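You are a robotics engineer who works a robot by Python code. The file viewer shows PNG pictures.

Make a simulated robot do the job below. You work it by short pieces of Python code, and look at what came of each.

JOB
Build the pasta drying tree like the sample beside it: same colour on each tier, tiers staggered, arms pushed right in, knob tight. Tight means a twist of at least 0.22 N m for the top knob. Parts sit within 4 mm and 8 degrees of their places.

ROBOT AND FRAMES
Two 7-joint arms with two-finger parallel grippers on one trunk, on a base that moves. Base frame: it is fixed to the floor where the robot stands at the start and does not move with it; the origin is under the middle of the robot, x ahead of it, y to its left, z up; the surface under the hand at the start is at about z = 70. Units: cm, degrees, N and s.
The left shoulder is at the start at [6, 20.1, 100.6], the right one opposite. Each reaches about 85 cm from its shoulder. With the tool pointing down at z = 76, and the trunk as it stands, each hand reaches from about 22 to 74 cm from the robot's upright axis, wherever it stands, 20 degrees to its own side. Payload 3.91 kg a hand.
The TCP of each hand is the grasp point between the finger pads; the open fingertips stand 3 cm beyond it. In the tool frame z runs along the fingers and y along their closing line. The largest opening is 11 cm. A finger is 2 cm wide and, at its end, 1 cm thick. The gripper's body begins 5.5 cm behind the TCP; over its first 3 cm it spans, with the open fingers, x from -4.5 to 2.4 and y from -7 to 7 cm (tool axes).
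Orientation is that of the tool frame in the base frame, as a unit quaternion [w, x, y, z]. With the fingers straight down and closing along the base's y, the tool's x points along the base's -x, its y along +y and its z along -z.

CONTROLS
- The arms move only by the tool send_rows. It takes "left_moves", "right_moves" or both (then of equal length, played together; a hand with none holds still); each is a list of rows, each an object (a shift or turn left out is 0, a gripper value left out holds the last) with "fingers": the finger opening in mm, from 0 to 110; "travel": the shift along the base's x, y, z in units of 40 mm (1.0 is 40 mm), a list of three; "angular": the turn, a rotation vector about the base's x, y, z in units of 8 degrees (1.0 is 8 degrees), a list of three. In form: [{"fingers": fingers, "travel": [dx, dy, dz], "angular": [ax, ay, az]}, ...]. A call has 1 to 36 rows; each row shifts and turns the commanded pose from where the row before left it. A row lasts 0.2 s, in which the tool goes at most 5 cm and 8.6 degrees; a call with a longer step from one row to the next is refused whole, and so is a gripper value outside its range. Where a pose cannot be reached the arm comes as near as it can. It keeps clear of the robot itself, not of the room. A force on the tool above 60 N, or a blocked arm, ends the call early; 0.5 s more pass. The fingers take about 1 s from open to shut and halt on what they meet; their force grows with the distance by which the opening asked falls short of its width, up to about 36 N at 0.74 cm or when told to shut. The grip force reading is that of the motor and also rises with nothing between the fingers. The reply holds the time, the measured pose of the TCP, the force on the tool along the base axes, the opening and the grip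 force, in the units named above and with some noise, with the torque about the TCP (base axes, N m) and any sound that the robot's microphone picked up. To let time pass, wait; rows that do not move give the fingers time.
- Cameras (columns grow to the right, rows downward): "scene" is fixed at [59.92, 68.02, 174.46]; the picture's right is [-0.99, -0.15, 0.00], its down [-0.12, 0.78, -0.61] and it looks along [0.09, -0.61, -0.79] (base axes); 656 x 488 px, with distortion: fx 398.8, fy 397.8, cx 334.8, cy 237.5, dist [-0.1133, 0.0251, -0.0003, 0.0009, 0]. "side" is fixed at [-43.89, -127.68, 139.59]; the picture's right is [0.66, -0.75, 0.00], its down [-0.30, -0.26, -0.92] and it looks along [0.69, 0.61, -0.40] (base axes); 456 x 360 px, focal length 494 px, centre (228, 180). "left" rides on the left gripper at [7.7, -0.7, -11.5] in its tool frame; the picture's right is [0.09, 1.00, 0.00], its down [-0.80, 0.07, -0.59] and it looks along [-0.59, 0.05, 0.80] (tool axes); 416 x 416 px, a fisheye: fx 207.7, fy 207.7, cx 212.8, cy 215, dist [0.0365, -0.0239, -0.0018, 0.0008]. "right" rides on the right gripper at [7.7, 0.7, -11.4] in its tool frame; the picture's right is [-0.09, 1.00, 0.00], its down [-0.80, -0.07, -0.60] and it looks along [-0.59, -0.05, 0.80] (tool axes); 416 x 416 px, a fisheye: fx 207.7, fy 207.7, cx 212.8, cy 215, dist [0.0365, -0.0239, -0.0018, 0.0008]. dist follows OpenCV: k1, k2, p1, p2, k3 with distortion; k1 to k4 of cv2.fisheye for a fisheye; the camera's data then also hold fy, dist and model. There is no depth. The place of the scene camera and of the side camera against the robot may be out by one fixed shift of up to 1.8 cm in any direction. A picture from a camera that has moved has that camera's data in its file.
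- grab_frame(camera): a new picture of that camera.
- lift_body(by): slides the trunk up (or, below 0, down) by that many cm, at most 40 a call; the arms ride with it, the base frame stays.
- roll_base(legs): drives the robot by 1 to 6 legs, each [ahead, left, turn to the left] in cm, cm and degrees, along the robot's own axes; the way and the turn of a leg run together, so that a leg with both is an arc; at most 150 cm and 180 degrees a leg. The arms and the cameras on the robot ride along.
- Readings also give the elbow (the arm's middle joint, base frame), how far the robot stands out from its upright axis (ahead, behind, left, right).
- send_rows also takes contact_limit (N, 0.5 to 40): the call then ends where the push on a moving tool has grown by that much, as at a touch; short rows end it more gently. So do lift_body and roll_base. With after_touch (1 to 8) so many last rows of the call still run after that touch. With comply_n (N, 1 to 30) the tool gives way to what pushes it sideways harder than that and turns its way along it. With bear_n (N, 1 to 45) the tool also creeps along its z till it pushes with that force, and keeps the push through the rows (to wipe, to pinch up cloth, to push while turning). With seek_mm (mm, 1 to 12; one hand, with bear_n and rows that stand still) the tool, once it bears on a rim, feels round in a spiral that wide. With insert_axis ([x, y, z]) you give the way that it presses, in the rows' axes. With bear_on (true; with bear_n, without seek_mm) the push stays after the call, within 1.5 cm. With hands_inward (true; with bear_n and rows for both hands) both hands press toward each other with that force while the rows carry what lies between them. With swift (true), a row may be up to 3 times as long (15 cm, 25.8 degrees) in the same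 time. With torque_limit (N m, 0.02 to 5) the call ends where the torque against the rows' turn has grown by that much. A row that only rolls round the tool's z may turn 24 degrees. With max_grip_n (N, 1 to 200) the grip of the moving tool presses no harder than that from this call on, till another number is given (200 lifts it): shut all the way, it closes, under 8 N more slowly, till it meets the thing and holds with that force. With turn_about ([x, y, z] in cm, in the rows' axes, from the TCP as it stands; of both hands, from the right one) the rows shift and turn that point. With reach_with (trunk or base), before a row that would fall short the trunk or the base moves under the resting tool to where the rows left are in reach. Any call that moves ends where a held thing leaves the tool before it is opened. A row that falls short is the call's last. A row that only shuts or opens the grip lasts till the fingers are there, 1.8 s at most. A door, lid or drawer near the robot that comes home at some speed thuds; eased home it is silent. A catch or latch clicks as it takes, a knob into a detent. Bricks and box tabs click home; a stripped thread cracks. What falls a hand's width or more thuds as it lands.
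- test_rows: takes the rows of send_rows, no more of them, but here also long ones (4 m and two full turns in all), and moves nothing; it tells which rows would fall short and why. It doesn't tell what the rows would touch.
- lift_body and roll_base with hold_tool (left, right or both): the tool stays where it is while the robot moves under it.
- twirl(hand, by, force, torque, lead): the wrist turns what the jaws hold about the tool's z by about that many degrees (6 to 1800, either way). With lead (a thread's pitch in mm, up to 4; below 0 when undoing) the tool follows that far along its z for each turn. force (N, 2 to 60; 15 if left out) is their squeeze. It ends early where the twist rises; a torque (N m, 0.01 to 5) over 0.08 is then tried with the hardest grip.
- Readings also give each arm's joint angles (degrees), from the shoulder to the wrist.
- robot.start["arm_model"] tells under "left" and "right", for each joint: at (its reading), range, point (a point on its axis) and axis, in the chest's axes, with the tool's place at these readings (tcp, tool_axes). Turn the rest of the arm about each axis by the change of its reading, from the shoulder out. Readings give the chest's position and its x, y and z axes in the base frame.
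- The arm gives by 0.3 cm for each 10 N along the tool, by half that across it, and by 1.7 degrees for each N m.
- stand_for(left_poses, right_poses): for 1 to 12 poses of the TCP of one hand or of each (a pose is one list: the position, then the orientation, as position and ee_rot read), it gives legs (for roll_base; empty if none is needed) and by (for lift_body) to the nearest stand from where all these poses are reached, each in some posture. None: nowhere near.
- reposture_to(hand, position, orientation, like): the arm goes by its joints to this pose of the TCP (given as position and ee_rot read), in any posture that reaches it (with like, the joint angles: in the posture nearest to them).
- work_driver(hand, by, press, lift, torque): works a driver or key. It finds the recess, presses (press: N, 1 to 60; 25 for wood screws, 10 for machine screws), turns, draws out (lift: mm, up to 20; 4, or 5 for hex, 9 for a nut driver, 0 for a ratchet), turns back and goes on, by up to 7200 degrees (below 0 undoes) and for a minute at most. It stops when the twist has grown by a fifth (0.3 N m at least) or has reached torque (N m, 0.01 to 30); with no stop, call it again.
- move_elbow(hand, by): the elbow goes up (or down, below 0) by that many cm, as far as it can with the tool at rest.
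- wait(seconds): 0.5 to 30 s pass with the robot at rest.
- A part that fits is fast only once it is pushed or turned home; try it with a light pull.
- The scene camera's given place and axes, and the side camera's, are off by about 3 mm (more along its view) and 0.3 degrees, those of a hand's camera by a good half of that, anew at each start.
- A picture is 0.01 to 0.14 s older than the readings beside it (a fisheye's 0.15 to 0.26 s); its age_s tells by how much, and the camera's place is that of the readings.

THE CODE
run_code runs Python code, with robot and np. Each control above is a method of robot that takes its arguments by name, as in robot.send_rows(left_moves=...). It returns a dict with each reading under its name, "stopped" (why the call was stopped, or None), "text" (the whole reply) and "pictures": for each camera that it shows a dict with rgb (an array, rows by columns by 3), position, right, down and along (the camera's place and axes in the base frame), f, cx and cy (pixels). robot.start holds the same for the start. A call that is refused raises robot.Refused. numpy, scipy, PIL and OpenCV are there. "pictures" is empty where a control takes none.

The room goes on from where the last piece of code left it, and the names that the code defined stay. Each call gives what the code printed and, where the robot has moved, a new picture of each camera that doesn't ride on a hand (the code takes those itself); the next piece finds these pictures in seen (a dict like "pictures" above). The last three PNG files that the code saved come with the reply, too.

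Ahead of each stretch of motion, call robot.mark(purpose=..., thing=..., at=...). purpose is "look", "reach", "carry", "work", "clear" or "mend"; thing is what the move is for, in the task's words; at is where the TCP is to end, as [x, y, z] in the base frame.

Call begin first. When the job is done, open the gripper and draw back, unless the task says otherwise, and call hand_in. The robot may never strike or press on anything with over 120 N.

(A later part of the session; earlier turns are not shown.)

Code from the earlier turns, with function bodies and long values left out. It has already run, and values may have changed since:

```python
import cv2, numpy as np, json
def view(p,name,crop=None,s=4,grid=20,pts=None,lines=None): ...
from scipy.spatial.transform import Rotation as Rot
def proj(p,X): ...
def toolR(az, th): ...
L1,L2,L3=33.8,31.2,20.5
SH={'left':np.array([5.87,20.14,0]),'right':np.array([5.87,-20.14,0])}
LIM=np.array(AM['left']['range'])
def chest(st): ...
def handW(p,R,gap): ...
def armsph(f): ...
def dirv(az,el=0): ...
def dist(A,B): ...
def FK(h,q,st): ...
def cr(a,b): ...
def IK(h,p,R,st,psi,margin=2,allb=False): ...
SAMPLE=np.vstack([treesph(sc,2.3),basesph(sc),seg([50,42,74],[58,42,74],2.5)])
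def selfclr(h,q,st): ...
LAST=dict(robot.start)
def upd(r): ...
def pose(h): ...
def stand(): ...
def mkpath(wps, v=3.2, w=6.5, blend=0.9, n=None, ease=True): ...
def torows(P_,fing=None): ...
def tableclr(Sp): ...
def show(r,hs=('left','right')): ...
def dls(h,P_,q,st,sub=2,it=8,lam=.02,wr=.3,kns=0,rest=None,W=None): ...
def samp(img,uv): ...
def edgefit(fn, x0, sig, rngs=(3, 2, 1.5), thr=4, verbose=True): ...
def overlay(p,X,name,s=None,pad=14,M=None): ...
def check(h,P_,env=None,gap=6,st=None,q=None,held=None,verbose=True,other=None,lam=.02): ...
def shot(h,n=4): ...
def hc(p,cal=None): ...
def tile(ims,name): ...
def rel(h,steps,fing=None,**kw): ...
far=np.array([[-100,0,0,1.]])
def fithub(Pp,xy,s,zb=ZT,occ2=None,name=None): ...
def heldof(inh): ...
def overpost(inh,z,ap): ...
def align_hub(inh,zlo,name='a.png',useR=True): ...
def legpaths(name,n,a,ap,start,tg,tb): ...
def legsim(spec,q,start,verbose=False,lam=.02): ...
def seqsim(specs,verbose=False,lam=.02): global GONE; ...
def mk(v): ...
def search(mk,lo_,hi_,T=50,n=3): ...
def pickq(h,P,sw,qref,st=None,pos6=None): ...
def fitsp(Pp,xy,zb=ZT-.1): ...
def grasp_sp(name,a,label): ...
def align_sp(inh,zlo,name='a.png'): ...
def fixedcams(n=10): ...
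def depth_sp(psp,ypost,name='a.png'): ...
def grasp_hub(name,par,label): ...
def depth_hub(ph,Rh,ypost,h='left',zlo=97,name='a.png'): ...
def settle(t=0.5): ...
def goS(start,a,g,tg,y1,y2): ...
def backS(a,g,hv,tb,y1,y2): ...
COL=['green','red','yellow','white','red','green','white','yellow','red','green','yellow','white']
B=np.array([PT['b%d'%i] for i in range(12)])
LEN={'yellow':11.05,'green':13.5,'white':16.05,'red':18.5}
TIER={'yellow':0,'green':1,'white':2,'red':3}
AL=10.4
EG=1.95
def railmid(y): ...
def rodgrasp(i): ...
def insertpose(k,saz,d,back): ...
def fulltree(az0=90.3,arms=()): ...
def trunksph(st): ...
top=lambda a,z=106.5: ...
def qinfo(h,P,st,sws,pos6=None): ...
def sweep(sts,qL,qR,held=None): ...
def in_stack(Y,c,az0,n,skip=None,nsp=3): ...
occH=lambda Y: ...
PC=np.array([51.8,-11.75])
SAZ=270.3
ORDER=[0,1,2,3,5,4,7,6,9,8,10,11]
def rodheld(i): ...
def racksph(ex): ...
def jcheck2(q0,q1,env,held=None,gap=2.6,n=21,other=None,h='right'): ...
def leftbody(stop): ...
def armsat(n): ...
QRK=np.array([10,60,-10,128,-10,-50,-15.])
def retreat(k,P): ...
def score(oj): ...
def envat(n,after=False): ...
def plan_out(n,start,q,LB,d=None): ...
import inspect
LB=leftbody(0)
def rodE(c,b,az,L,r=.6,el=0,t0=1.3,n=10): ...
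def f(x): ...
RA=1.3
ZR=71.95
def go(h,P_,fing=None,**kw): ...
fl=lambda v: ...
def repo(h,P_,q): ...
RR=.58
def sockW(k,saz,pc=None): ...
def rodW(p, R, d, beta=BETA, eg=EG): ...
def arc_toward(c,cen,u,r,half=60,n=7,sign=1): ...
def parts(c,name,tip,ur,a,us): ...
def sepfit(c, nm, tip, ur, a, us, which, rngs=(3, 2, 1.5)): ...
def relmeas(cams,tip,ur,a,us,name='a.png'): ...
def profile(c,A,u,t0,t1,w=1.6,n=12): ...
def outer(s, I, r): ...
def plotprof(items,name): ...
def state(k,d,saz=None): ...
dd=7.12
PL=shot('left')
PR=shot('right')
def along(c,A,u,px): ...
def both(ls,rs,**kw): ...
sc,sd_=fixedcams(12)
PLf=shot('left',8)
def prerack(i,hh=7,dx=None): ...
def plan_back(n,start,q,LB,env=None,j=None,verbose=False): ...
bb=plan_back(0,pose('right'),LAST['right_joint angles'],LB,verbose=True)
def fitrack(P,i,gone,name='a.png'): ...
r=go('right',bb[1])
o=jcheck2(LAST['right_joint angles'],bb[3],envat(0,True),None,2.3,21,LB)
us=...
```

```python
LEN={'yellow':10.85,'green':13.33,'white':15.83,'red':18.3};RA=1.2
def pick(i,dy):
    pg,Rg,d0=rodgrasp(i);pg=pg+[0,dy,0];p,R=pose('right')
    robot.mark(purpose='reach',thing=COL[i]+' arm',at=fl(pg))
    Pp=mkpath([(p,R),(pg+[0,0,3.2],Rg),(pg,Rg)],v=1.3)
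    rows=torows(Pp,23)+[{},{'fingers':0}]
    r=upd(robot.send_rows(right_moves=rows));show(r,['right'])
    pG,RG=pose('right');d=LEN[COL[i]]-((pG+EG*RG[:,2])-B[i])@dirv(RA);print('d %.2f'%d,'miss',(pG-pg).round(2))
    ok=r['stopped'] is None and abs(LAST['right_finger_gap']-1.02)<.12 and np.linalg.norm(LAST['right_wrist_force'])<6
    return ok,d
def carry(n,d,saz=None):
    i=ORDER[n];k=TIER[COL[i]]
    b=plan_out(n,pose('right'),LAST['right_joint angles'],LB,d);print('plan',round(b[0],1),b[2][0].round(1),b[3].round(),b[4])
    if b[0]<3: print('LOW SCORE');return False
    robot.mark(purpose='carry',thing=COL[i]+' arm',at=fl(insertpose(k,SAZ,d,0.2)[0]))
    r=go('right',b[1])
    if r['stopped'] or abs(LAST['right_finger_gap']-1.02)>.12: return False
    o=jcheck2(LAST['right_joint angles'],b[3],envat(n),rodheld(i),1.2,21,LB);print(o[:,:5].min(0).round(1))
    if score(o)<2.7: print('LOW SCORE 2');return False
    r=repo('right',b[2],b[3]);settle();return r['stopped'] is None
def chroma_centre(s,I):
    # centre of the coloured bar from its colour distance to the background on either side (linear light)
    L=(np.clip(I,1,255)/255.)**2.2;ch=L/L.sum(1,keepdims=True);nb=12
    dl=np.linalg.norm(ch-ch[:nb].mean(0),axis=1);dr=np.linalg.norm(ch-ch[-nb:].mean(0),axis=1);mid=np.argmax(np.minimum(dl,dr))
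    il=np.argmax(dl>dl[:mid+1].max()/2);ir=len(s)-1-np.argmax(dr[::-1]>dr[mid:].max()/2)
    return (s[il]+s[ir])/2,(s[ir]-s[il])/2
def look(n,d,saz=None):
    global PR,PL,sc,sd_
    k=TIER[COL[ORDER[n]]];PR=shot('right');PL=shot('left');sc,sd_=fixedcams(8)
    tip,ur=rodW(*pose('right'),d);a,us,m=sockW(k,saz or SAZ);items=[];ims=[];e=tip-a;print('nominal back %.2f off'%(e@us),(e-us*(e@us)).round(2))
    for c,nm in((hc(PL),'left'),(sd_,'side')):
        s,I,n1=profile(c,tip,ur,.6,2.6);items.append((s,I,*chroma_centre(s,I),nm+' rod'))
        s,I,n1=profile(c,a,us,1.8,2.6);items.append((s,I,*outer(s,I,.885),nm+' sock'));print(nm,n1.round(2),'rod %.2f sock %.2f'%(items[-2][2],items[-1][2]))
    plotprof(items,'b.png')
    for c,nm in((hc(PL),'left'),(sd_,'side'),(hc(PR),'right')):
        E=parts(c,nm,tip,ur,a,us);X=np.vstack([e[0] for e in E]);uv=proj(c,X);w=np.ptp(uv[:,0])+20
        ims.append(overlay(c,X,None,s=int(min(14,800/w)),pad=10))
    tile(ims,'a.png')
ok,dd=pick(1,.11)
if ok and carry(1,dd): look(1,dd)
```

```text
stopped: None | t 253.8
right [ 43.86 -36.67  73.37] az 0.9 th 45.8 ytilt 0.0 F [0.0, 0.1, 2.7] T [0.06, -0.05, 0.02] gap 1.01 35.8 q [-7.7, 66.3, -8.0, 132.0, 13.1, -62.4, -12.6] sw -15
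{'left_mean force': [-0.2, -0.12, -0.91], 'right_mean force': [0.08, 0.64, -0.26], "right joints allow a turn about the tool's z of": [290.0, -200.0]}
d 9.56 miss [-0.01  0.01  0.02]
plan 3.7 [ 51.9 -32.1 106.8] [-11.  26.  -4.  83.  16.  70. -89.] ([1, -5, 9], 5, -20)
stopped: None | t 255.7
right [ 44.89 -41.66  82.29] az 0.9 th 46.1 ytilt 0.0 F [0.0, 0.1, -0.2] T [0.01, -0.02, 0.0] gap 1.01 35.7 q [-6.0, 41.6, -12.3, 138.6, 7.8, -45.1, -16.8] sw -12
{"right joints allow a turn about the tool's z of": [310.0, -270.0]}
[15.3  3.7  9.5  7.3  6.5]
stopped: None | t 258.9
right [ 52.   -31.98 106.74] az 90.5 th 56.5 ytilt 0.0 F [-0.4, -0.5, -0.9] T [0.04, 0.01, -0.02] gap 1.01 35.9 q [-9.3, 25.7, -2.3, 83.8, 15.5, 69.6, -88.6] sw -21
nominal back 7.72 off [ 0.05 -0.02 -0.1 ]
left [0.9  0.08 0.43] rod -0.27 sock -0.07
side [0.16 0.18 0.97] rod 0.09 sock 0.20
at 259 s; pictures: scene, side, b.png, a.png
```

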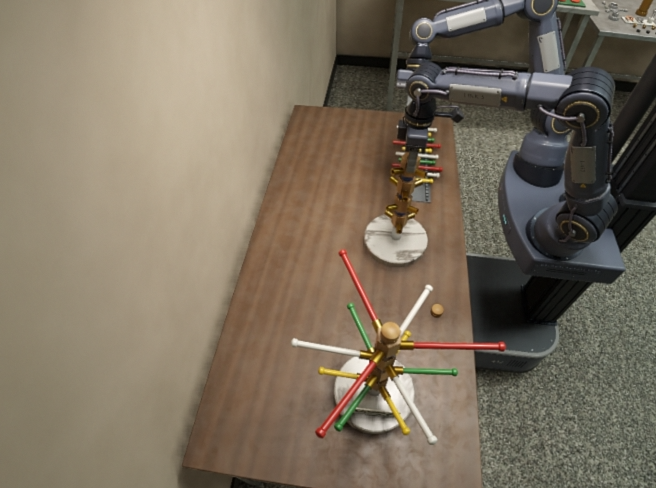

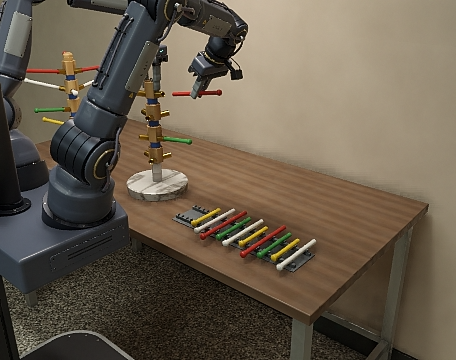

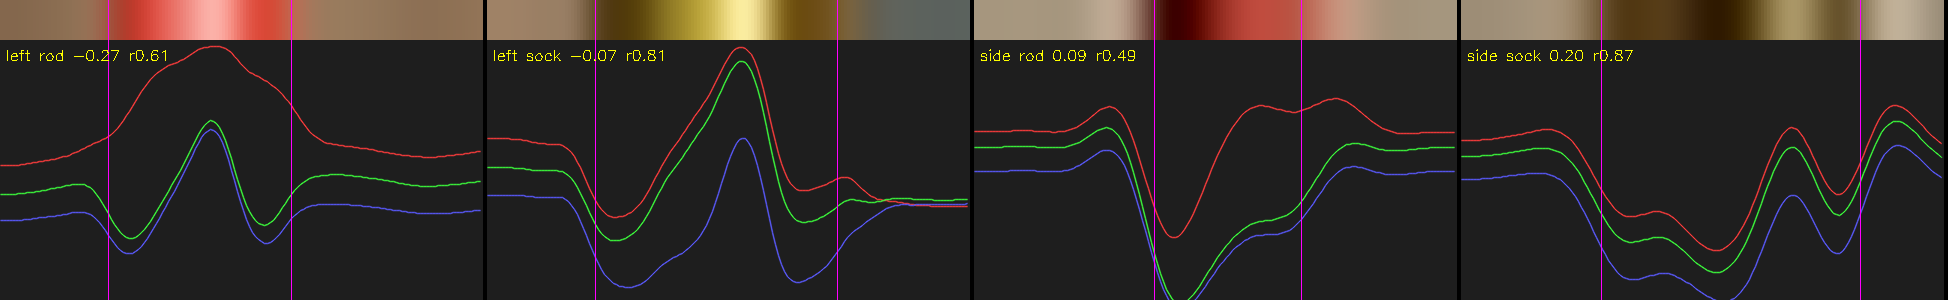

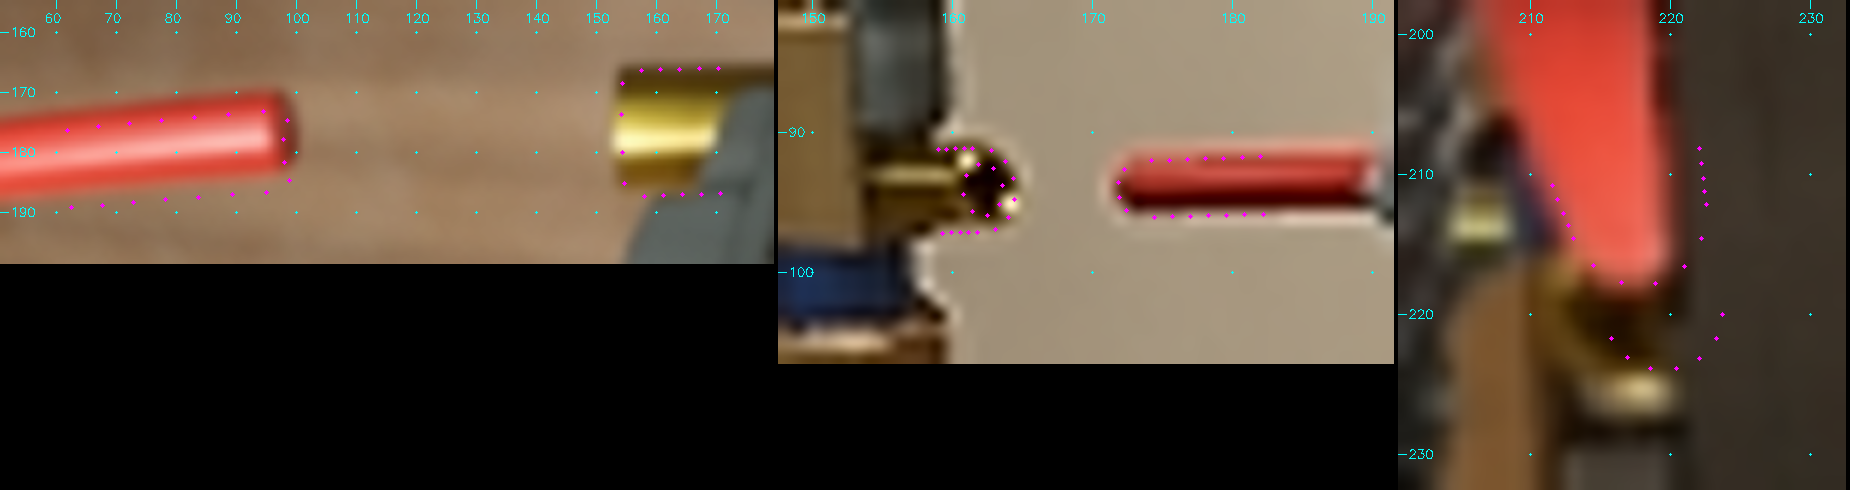

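```python
def insert(n,d,ex,ez,saz=None,lim=7):
    saz=saz or SAZ;k=TIER[COL[ORDER[n]]];a,us,m=sockW(k,saz);tip,ur=rodW(*pose('right'),d);back=(tip-a)@us
    side=dirv(saz+90);up=cr(us,side);up*=np.sign(up[2]);corr=ex*side+ez*up
    robot.mark(purpose='carry',thing=COL[ORDER[n]]+' arm',at=fl(insertpose(k,saz,d,0.2)[0]))
    far=back-3.3;nf=max(int(np.ceil(far/.5)),1);S=[far/nf]*nf+[.4,.3,.3,.3,.4,.4,.4,.3,.25,.2,.2,.15,.15]
    r=rel('right',[list(-us*s+corr/min(nf,6)*(i<min(nf,6))) for i,s in enumerate(S)],contact_limit=lim);LAST.pop(next((k_ for k_ in LAST if k_.startswith('stopped in')),None),None)
    return r,state(k,d,saz)
r,bk=insert(1,dd,.1,.18)
PL=shot('left');sc,sd_=fixedcams(6)
def closeup(k,name='a.png'):
    a,us,m=sockW(k,SAZ);c=hc(PL);uv=proj(c,[m])[0];u2=proj(sd_,[m])[0]
    tile([view(PL,None,(uv[0]-75,uv[1]-35,uv[0]+35,uv[1]+35),7,10),view(sd_,None,(u2[0]-25,u2[1]-22,u2[0]+50,u2[1]+20),11,10)],name)
closeup(3)
```

```text
stopped: stopped in row 21 (right hand): the force on the tool changed by as much as was asked; the commanded pose now lies on the row's line, as far along as the tool got | t 264.1
right [ 52.04 -24.76 105.62] az 90.5 th 56.5 ytilt -0.1 F [0.6, -1.7, -0.8] T [-0.1, 0.04, -0.01] gap 1.06 36.7 q [-17.4, 30.1, -2.1, 83.9, 15.7, 63.3, -81.6] sw -20
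{"right joints allow a turn about the tool's z of": [280.0, -140.0], 'stopped in row 21 (right hand)': "the force on the tool changed by as much as was asked; the commanded pose now lies on the row's line, as far along as the tool got"}
back 0.43 off [0.15 0.02 0.13] F along 1.5 left [51.69, -11.73, 106.61] [-0.1, -0.7, -1.7] [-0.03, 0.03, 0.01]
at 264 s; pictures: scene, side, a.png
```

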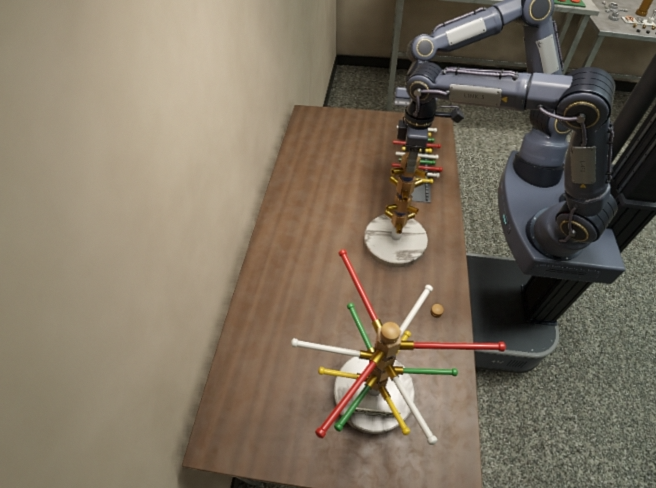

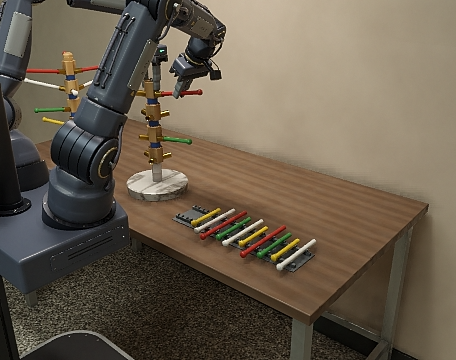

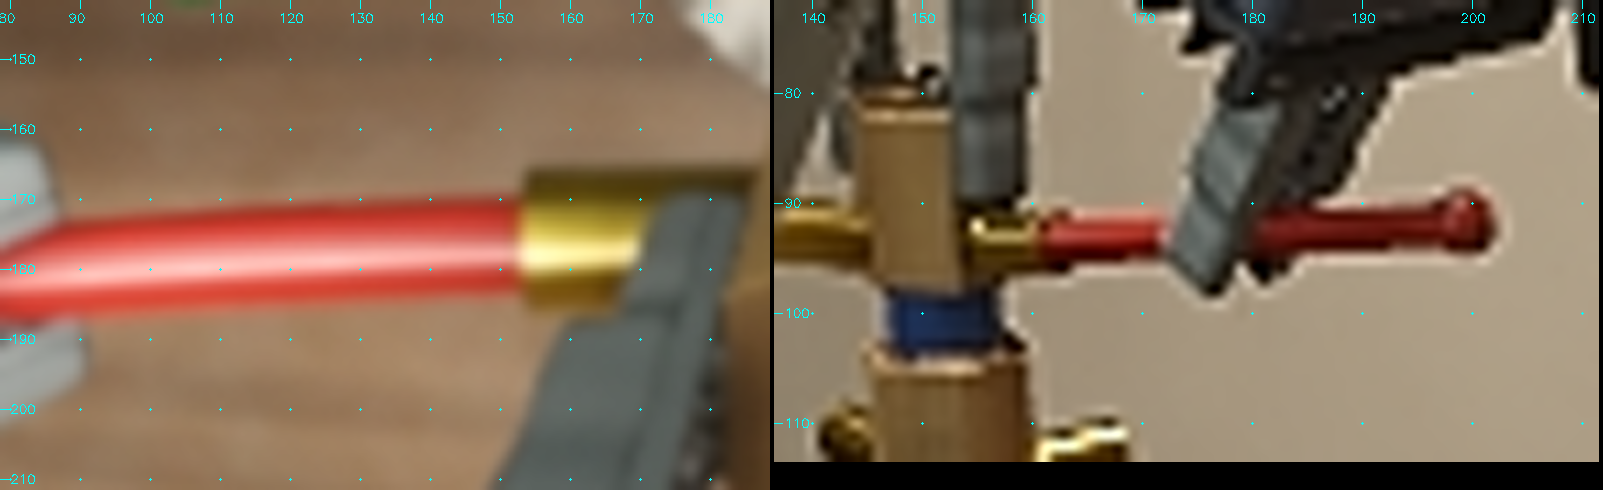

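```python
def press(n,d,amt=.5,saz=None):
    saz=saz or SAZ;k=TIER[COL[ORDER[n]]];a,us,m=sockW(k,saz)
    robot.mark(purpose='work',thing=COL[ORDER[n]]+' arm',at=fl(pose('right')[0]))
    r=rel('right',[list(-us*amt/3)]*3+[[0,0,0]]*2);b=state(k,d,saz);return np.array(LAST['right_wrist_force'])@us,b
print(press(1,dd));PL=shot('left');sc,sd_=fixedcams(6);closeup(3)
a,us,m=sockW(3,SAZ)
```

```text
stopped: None | t 265.2
right [ 52.05 -24.74 105.61] az 90.4 th 56.6 ytilt -0.1 F [-1.0, -9.2, 1.5] T [-0.09, 0.02, 0.11] gap 1.06 36.2 q [-17.5, 30.2, -2.1, 83.8, 15.6, 63.2, -81.4] sw -20
{'left_mean force': [-0.34, 1.45, -1.3], 'right_mean force': [-0.84, -9.46, 1.46], "right joints allow a turn about the tool's z of": [280.0, -140.0]}
back 0.41 off [0.17 0.02 0.09] F along 9.3 left [51.69, -11.73, 106.6] [-0.9, 0.9, -2.0] [-0.05, 0.0, 0.07]
(np.float64(9.314362265212083), np.float64(0.4082780035984291))
at 265 s; pictures: scene, side, a.png
```

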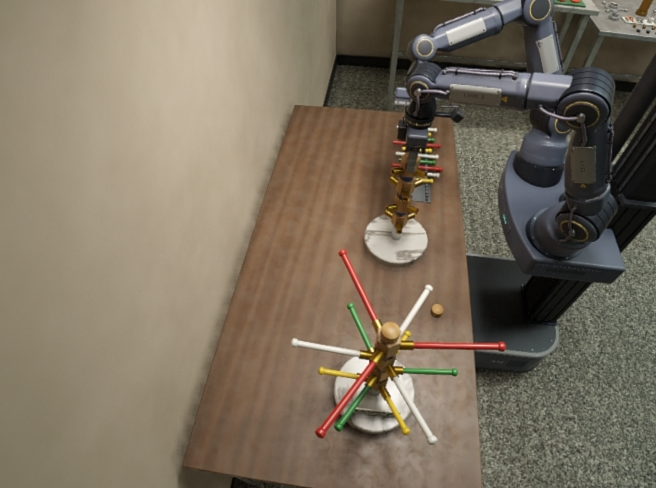

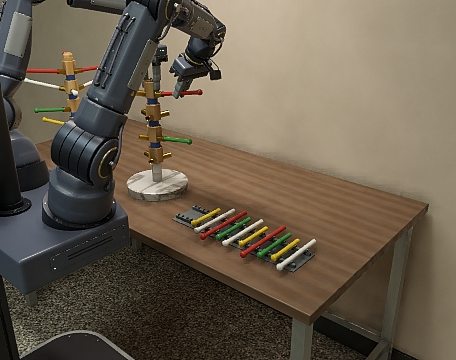

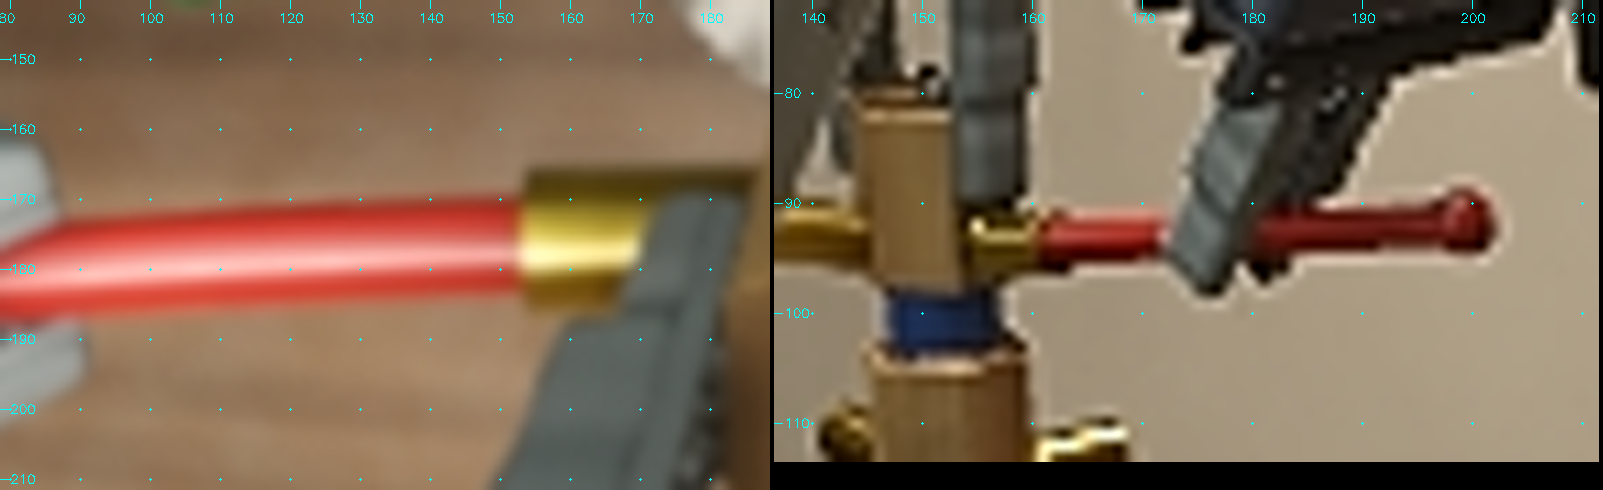

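```python
def release(n,env=None):
    p,R=pose('right');b=plan_back(n,(p,R),LAST['right_joint angles'],LB,env);print('plan',round(b[0],1),b[4],b[3].round())
    qs,o=check('right',b[1],env=np.vstack([fulltree(90.3-60*(n//2),armsat(n))]),gap=2.3)
    robot.mark(purpose='clear',thing=COL[ORDER[n]]+' arm',at=fl(b[1][-1][0]))
    return b
bb=release(1,envat(2))
print(np.array([p for p,R in bb[1]]).round(1))
b2=plan_back(1,pose('right'),LAST['right_joint angles'],LB);print(b2[0],b2[4])
```

```text
plan 5.3 (9.6, -15, array([12.7,  5.3,  7.6,  5.6, 12.1]), array([11, 14, 13, 14,  3])) [ -5.  48.  -8. 139.  11. -52. -18.]
right n 6 arm/hand/table/self/other/q6/lim [22.2  5.3 32.7 26.8  5.5 63.2 38.5] at [0 0 0 0 0 0 6] sw [-20. -21.] err 0.0 q [-11.  22.  -4.  80.  15.  76. -87.]
[[ 52.  -24.7 105.6]
 [ 52.  -25.2 106.3]
 [ 52.  -26.4 107.7]
 [ 51.8 -28.4 109.3]
 [ 51.5 -30.9 110.3]
 [ 51.2 -32.7 110.8]
 [ 51.1 -33.5 111.1]]
3.882375460576191 (18.6, -15, array([ 7.3,  3.9,  7.5,  5.6, 14.4]), array([ 7,  4, 13, 14,  0]))
at 265 s; pictures: none, as the robot has not moved
```

```python
rows=[{'fingers':23}]+torows(bb[1]);r=upd(robot.send_rows(right_moves=rows));show(r)
sc0,sd0=fixedcams(8);PL0=shot('left',6)
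robot.mark(purpose='work',thing='drying tree stand',at=fl(pose('left')[0]))
r=upd(robot.send_rows(left_moves=[{'angular':[0,0,-1.5/8]}]*8+[{}]*2,torque_limit=0.7));show(r,['left']);print(r['text'][-300:])
settle();show(LAST,['left']);sc,sd_=fixedcams(8);PL=shot('left',6)
tile([view(sc0,None,(355,160,440,275),7,10),view(sc,None,(355,160,440,275),7,10)],'a.png')
tile([view(PL0,None,(140,60,290,240),5,10),view(PL,None,(140,60,290,240),5,10)],'b.png')
```

```text
stopped: None | t 268.4
left [ 51.69 -11.73 106.6 ] az 0.3 th 90.3 ytilt 0.1 F [-0.1, -1.0, -1.6] T [-0.06, 0.02, 0.01] gap 4.1 35.5 q [-33.7, 31.7, -18.2, 77.4, -9.8, 78.7, 20.4] sw 11
right [ 51.07 -32.94 110.9 ] az 90.5 th 56.5 ytilt 0.0 F [0.0, -0.6, 0.7] T [-0.07, -0.01, -0.01] gap 2.27 0.0 q [-10.9, 22.3, -3.1, 80.3, 14.9, 76.0, -85.8] sw -22
{"right joints allow a turn about the tool's z of": [280.0, -90.0]}
stopped: stopped in row 6 (left hand): the torque grew by the amount asked; the commanded pose is now the measured one | t 270.0
left [ 51.67 -11.74 106.61] az -5.0 th 90.1 ytilt -0.0 F [0.1, -1.4, -1.4] T [-0.09, -0.01, 0.26] gap 4.1 35.8 q [-33.0, 31.5, -16.9, 77.6, -10.5, 78.5, 15.5] sw 12
{"left joints allow a turn about the tool's z of": [200.0, -200.0], 'stopped in row 6 (left hand)': 'the torque grew by the amount asked; the commanded pose is now the measured one'}
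 y, heading: [1.79, -21.78, 0.2]
stands out: [54.6, 28.7, 29.7, 35.2]
chest position: [2.3, -21.93, 103.08]
chest axes: [[1.0, -0.0002, -0.002], [0.0002, 1.0, 0.0005], [0.002, -0.0005, 1.0]]
stopped in row 6 (left hand): the torque grew by the amount asked; the commanded pose is now the measured one
stopped: None | t 270.5
left [ 51.67 -11.74 106.61] az -4.9 th 90.1 ytilt -0.1 F [0.2, -2.6, -1.0] T [-0.04, 0.0, 0.28] gap 4.1 35.9 q [-33.0, 31.5, -17.0, 77.6, -10.5, 78.5, 15.7] sw 12
{"left joints allow a turn about the tool's z of": [200.0, -200.0], "right joints allow a turn about the tool's z of": [280.0, -90.0], 'left_mean force': [-0.63, -1.39, -1.24], 'right_mean force': [-0.02, -0.15, 0.03], 'stopped in row 21 (right hand)': "the force on the tool changed by as much as was asked; the commanded pose now lies on the row's line, as far along as the tool got", 'stopped in row 6 (left hand)': 'the torque grew by the amount asked; the commanded pose is now the measured one'}
at 270 s; pictures: scene, side, a.png, b.png
```

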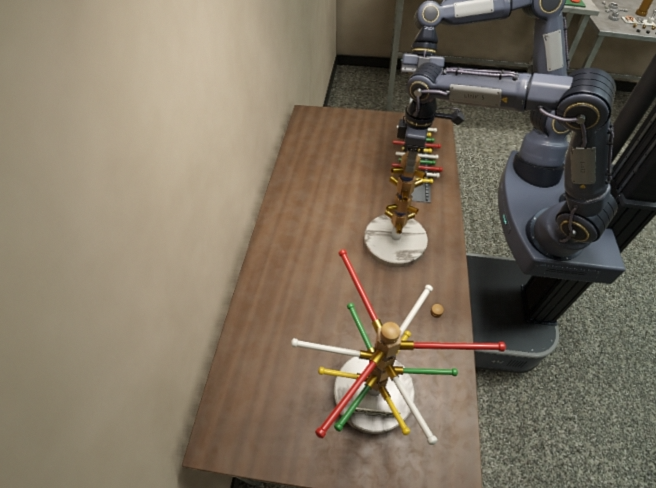

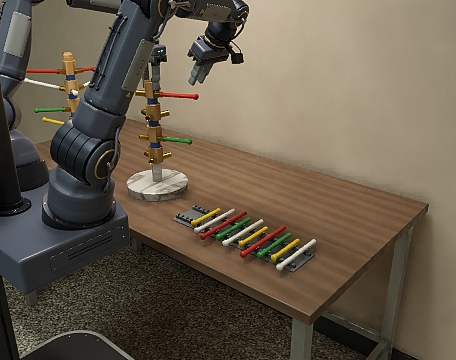

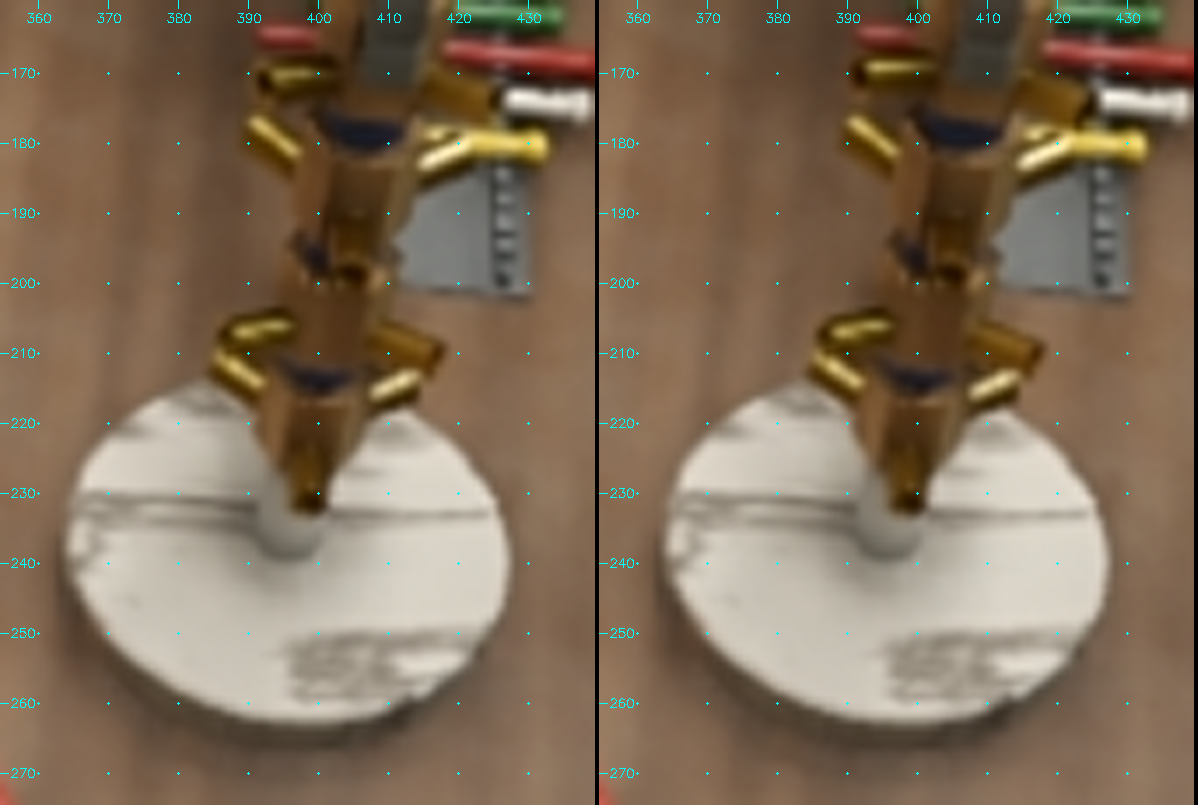

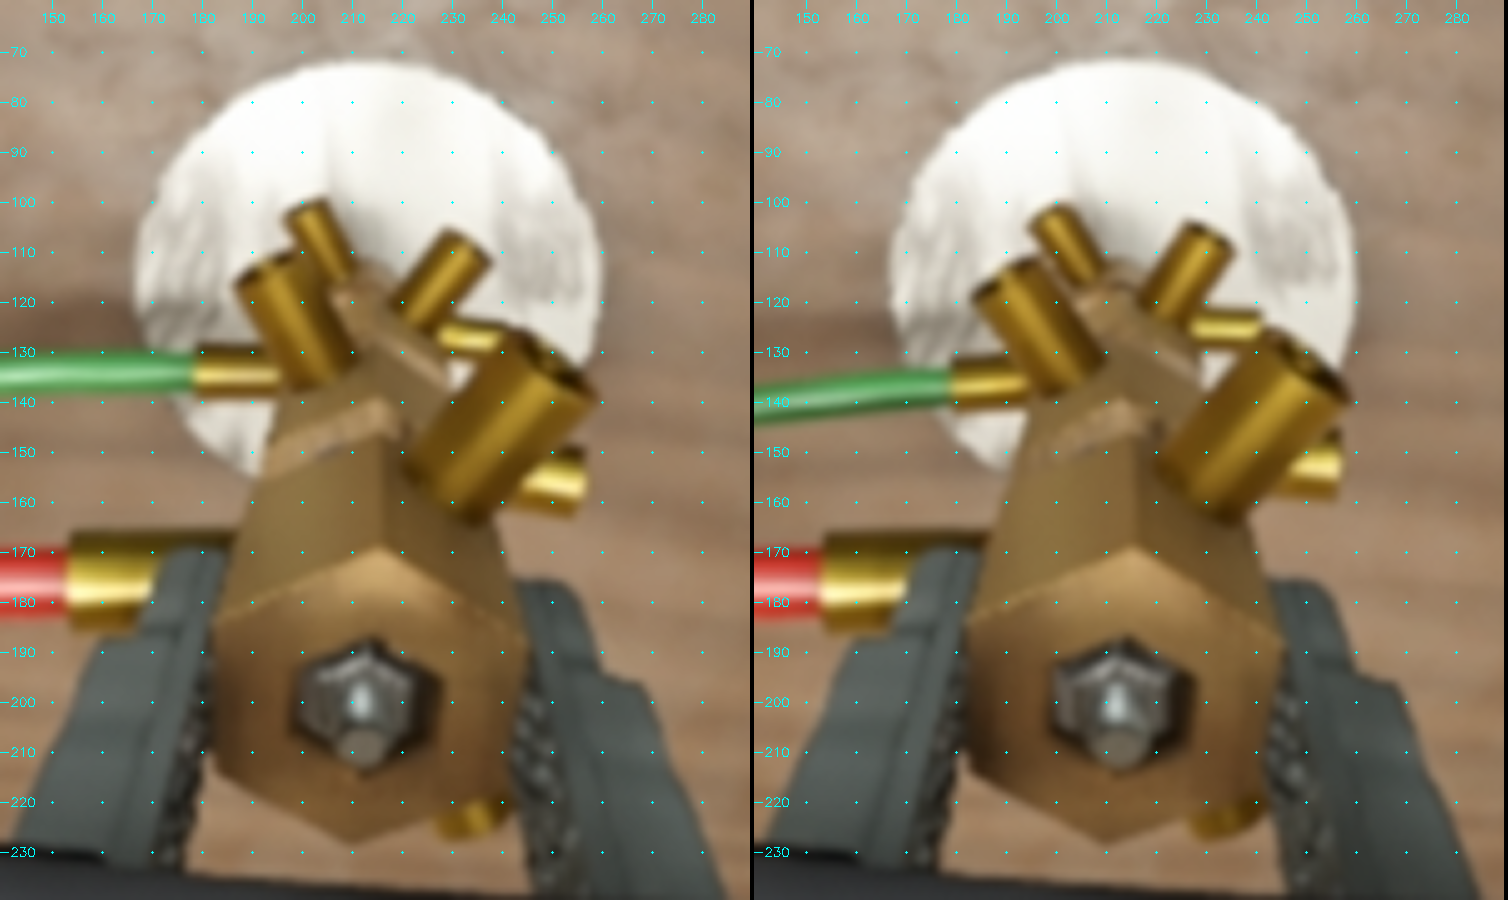

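```python
import time
def basetex(c,r0=3,r1=9,z=72.8):
    A=np.radians(np.arange(0,360,.5));Rr=np.linspace(r0,r1,14);X=np.stack([PC[0]+Rr[:,None]*np.cos(A),PC[1]+Rr[:,None]*np.sin(A),0*Rr[:,None]+0*A+z],-1)
    return samp(c['rgb'],proj(c,X.reshape(-1,3)).reshape(14,-1,2)).mean(-1)
t0,t1=basetex(sc0),basetex(sc);sel=slice(0,440)
for sh in(-4,-2,-1,0,1,2,4):
    A_=t0[:,sel];B_=np.roll(t1,sh,1)[:,sel];print(sh*.5,round(np.corrcoef(A_.ravel(),B_.ravel())[0,1],4))
print(far,SAMPLE.shape)
```

```text
-2.0 0.9691
-1.0 0.9901
-0.5 0.9957
0.0 0.9977
0.5 0.9958
1.0 0.9902
2.0 0.9692
[[-100.    0.    0.    1.]] (326, 4)
at 270 s; pictures: none, as the robot has not moved
```

```python
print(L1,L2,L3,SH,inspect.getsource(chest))
def inspose(k,saz,d,back,beta=46,roll=0):
    a,u,m=sockW(k,saz);R=Rot.from_rotvec(np.radians(roll)*u).as_matrix()@toolR(saz-180,beta+AL)
    return a+(back+d)*u-EG*R[:,2],R
DTYP={0:6.3,1:7.6,2:8.8,3:9.6}
SEQ=[(0,330.3),(0,90.3),(0,210.3),(1,30.3),(1,150.3),(2,330.3),(2,90.3),(2,210.3),(3,30.3),(3,150.3)]
DONE=[(1,270.3),(3,270.3)]
def treeenv(arms): return fulltree(90.3,arms)
HOK={}
for n,(k,S) in enumerate(SEQ):
    env=treeenv(DONE+SEQ[:n]);row=[]
    for beta in(46,55,65,75,85):
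        o=[]
        for roll in(-60,-45,-30,-15,0,15,30,45,60):
            p,R=inspose(k,S,DTYP[k],.3,beta,roll);H=handW(p,R,2.3);Hb=H[(H[:,:3]-p)@R[:,2]<-5.2]
            c=min(dist(Hb,env),tableclr(H),dist(H,env)+1.5);o.append(c);HOK[(k,S,beta,roll)]=c
        row.append('%d:'%beta+' '.join('%.1f'%c for c in o))
    print(k,S,' | '.join(row))
```

```text
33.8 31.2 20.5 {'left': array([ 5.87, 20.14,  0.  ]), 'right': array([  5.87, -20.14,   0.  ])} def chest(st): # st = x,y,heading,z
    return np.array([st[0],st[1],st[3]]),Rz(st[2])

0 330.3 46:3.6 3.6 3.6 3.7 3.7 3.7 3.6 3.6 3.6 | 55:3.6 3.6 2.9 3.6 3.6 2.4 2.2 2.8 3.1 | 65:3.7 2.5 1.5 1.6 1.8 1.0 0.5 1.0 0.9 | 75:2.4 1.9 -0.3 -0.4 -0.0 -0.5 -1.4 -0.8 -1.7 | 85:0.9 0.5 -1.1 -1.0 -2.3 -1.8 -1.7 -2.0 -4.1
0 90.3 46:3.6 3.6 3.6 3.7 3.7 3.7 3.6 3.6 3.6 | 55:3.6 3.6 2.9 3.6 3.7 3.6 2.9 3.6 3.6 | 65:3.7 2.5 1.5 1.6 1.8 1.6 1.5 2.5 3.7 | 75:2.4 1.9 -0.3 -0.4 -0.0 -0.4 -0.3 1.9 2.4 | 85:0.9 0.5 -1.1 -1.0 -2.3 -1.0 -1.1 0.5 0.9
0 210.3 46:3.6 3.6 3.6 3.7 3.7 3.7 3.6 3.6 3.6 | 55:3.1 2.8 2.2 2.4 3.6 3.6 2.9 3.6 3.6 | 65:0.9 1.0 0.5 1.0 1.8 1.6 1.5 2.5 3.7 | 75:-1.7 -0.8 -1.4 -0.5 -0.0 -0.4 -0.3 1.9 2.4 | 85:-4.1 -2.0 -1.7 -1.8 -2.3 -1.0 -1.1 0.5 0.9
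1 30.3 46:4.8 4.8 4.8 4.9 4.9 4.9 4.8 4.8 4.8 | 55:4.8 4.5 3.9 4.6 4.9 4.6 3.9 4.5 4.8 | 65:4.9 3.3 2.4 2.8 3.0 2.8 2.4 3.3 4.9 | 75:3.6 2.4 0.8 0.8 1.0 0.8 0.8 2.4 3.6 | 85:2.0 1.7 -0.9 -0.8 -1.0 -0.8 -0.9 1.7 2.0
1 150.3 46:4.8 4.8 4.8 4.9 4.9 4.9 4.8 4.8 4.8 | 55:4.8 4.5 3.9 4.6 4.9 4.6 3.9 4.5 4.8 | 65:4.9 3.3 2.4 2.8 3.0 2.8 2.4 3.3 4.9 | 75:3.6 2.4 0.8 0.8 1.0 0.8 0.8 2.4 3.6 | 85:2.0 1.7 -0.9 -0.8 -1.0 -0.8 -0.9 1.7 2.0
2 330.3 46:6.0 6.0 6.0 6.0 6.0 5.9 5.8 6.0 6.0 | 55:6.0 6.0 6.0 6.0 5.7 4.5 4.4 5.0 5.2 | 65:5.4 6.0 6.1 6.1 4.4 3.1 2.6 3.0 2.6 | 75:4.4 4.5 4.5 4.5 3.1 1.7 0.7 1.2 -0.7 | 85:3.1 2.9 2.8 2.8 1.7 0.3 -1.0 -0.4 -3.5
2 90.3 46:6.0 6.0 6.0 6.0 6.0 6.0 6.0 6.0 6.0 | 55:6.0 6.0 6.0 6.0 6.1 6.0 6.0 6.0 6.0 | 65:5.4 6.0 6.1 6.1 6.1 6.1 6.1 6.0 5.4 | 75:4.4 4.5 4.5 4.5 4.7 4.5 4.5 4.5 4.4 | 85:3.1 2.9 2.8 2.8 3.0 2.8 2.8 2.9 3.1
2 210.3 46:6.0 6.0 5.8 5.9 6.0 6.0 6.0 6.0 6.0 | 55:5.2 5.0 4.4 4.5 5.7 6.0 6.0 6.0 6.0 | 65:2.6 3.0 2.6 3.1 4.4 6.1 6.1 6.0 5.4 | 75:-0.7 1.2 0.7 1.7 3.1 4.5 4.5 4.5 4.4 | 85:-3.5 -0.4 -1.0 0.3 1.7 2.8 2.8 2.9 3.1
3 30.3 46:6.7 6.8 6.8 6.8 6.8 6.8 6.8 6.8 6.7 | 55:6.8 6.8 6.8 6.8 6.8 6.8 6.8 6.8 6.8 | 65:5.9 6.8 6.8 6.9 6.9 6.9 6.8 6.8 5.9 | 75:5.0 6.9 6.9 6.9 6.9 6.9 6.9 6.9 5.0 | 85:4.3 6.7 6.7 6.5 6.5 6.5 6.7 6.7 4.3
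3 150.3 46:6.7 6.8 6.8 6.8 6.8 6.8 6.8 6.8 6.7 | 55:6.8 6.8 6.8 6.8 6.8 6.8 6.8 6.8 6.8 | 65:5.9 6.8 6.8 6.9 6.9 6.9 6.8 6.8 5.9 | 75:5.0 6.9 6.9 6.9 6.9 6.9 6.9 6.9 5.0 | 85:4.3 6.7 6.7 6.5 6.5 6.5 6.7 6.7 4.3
at 270 s; pictures: none, as the robot has not moved
```

```python
import itertools
def armclr(h,q,st,env):
    f=FK(h,q,st);A=armsph(f)
    return min(dist(A,env),tableclr(A)),np.min(np.minimum(q-LIM[:,0],LIM[:,1]-q))
def bestat(h,st,k,S,env,betas,rolls,sws,minq4=22,need=3.3):
    best=(-9,)
    for beta in betas:
        for roll in rolls:
            hk=HOK[(k,S,beta,roll)]
            if hk<need: continue
            Ps=[inspose(k,S,DTYP[k],b,beta,roll) for b in(.3,6.5)]
            for sw in sws:
                Q=[IK(h,*P_,st,sw,margin=8) for P_ in Ps]
                for q in Q[0]:
                    if not Q[1]: continue
                    q2=min(Q[1],key=lambda z:np.abs(z-q).max())
                    if np.abs(q2-q).max()>35 or min(q[3],q2[3])<minq4 or min(abs(q[5]),abs(q2[5]))<15 or min(abs(q[1]),abs(q2[1]))<10: continue
                    c=min(armclr(h,q,st,env)[0],armclr(h,q2,st,env)[0]);s=min(c,7)-abs(roll)*.004-abs(sw)*.004
                    if s>best[0]:
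                        sf=min(selfclr(h,q,st),selfclr(h,q2,st));s=min(s,sf+1.5)
                        if s>best[0]:best=(s,c,beta,roll,sw,q)
    return best
t0=time.time();RES={}
for st in [[2,-22,0,103],[2,-22,0,113],[10,-22,0,113],[10,-10,0,113],[10,0,0,113],[10,0,0,105],[10,10,0,113],[14,-30,30,113],[10,-22,25,113]]:
    o=[]
    for n,(k,S) in enumerate(SEQ):
        env=np.vstack([treeenv(DONE+SEQ[:n]),SAMPLE]);b=bestat('right',st,k,S,env,(46,55,65,75),(-45,-30,0,30,45),(-45,-20,0,20));RES[(tuple(st),n)]=b
        o.append('%d/%d:%s'%(k,S,'--' if len(b)<2 else '%.1f(%d,%d,%d)'%b[1:5]))
    print(st,'trunk %.1f'%dist(trunksph(st),np.vstack([treeenv(DONE+SEQ),SAMPLE])),' '.join(o),'%.0fs'%(time.time()-t0))
```

```text
[2, -22, 0, 103] trunk 16.5 0/330:-0.1(46,45,-20) 0/90:5.2(55,-45,20) 0/210:8.6(55,0,-20) 1/30:-- 1/150:12.1(46,0,0) 2/330:5.7(55,45,-20) 2/90:12.6(75,-30,0) 2/210:17.0(46,0,0) 3/30:-- 3/150:22.1(46,0,0) 0s
[2, -22, 0, 113] trunk 13.0 0/330:-- 0/90:-- 0/210:8.8(46,-45,20) 1/30:-- 1/150:12.2(46,0,0) 2/330:8.8(55,30,0) 2/90:15.1(65,-30,0) 2/210:14.1(65,0,0) 3/30:-- 3/150:22.1(46,0,0) 1s
[10, -22, 0, 113] trunk 5.7 0/330:4.6(55,0,0) 0/90:4.7(55,-45,20) 0/210:7.9(46,-45,20) 1/30:-- 1/150:8.9(55,45,-20) 2/330:9.7(46,0,0) 2/90:10.9(75,0,0) 2/210:13.0(65,0,-45) 3/30:-- 3/150:17.4(46,0,0) 1s
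[10, -10, 0, 113] trunk 6.6 0/330:5.9(55,0,0) 0/90:5.5(55,0,-20) 0/210:5.2(46,-45,0) 1/30:-- 1/150:10.5(55,0,-45) 2/330:12.8(46,0,0) 2/90:11.4(46,0,0) 2/210:12.3(75,30,-45) 3/30:12.4(75,-30,0) 3/150:12.4(46,0,0) 2s
[10, 0, 0, 113] trunk 6.5 0/330:6.3(55,0,0) 0/90:5.5(55,0,-20) 0/210:6.8(46,-45,0) 1/30:8.3(55,0,20) 1/150:10.5(55,0,-45) 2/330:12.7(46,0,0) 2/90:11.4(46,0,0) 2/210:10.1(55,-30,0) 3/30:12.8(65,0,20) 3/150:12.8(46,0,0) 2s
[10, 0, 0, 105] trunk 7.9 0/330:4.8(55,0,0) 0/90:5.4(55,0,-20) 0/210:8.8(46,-45,-45) 1/30:5.6(55,0,20) 1/150:12.4(46,0,0) 2/330:12.3(55,0,0) 2/90:11.6(46,0,0) 2/210:7.3(55,-45,0) 3/30:12.0(75,0,20) 3/150:11.6(46,0,0) 3s
[10, 10, 0, 113] trunk 8.3 0/330:5.3(55,0,-20) 0/90:5.6(55,0,-20) 0/210:9.6(55,0,0) 1/30:8.1(46,0,0) 1/150:10.8(55,30,-45) 2/330:13.9(55,0,-20) 2/90:11.5(46,0,0) 2/210:15.3(55,0,0) 3/30:15.3(55,0,0) 3/150:15.3(65,0,0) 3s
[14, -30, 30, 113] trunk 3.9 0/330:9.5(46,0,0) 0/90:5.4(55,0,20) 0/210:11.5(55,45,-20) 1/30:6.8(55,30,0) 1/150:12.5(46,0,0) 2/330:16.2(46,0,0) 2/90:10.6(55,0,0) 2/210:13.1(65,0,0) 3/30:12.5(65,0,0) 3/150:12.9(46,0,0) 4s
[10, -22, 25, 113] trunk 4.9 0/330:8.5(46,0,0) 0/90:5.4(55,0,0) 0/210:6.1(55,45,-45) 1/30:5.4(55,0,-45) 1/150:13.3(46,30,0) 2/330:16.2(46,0,0) 2/90:11.2(46,0,0) 2/210:12.4(75,30,20) 3/30:10.6(75,0,-20) 3/150:10.6(46,0,0) 4s
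at 270 s; pictures: none, as the robot has not moved
```

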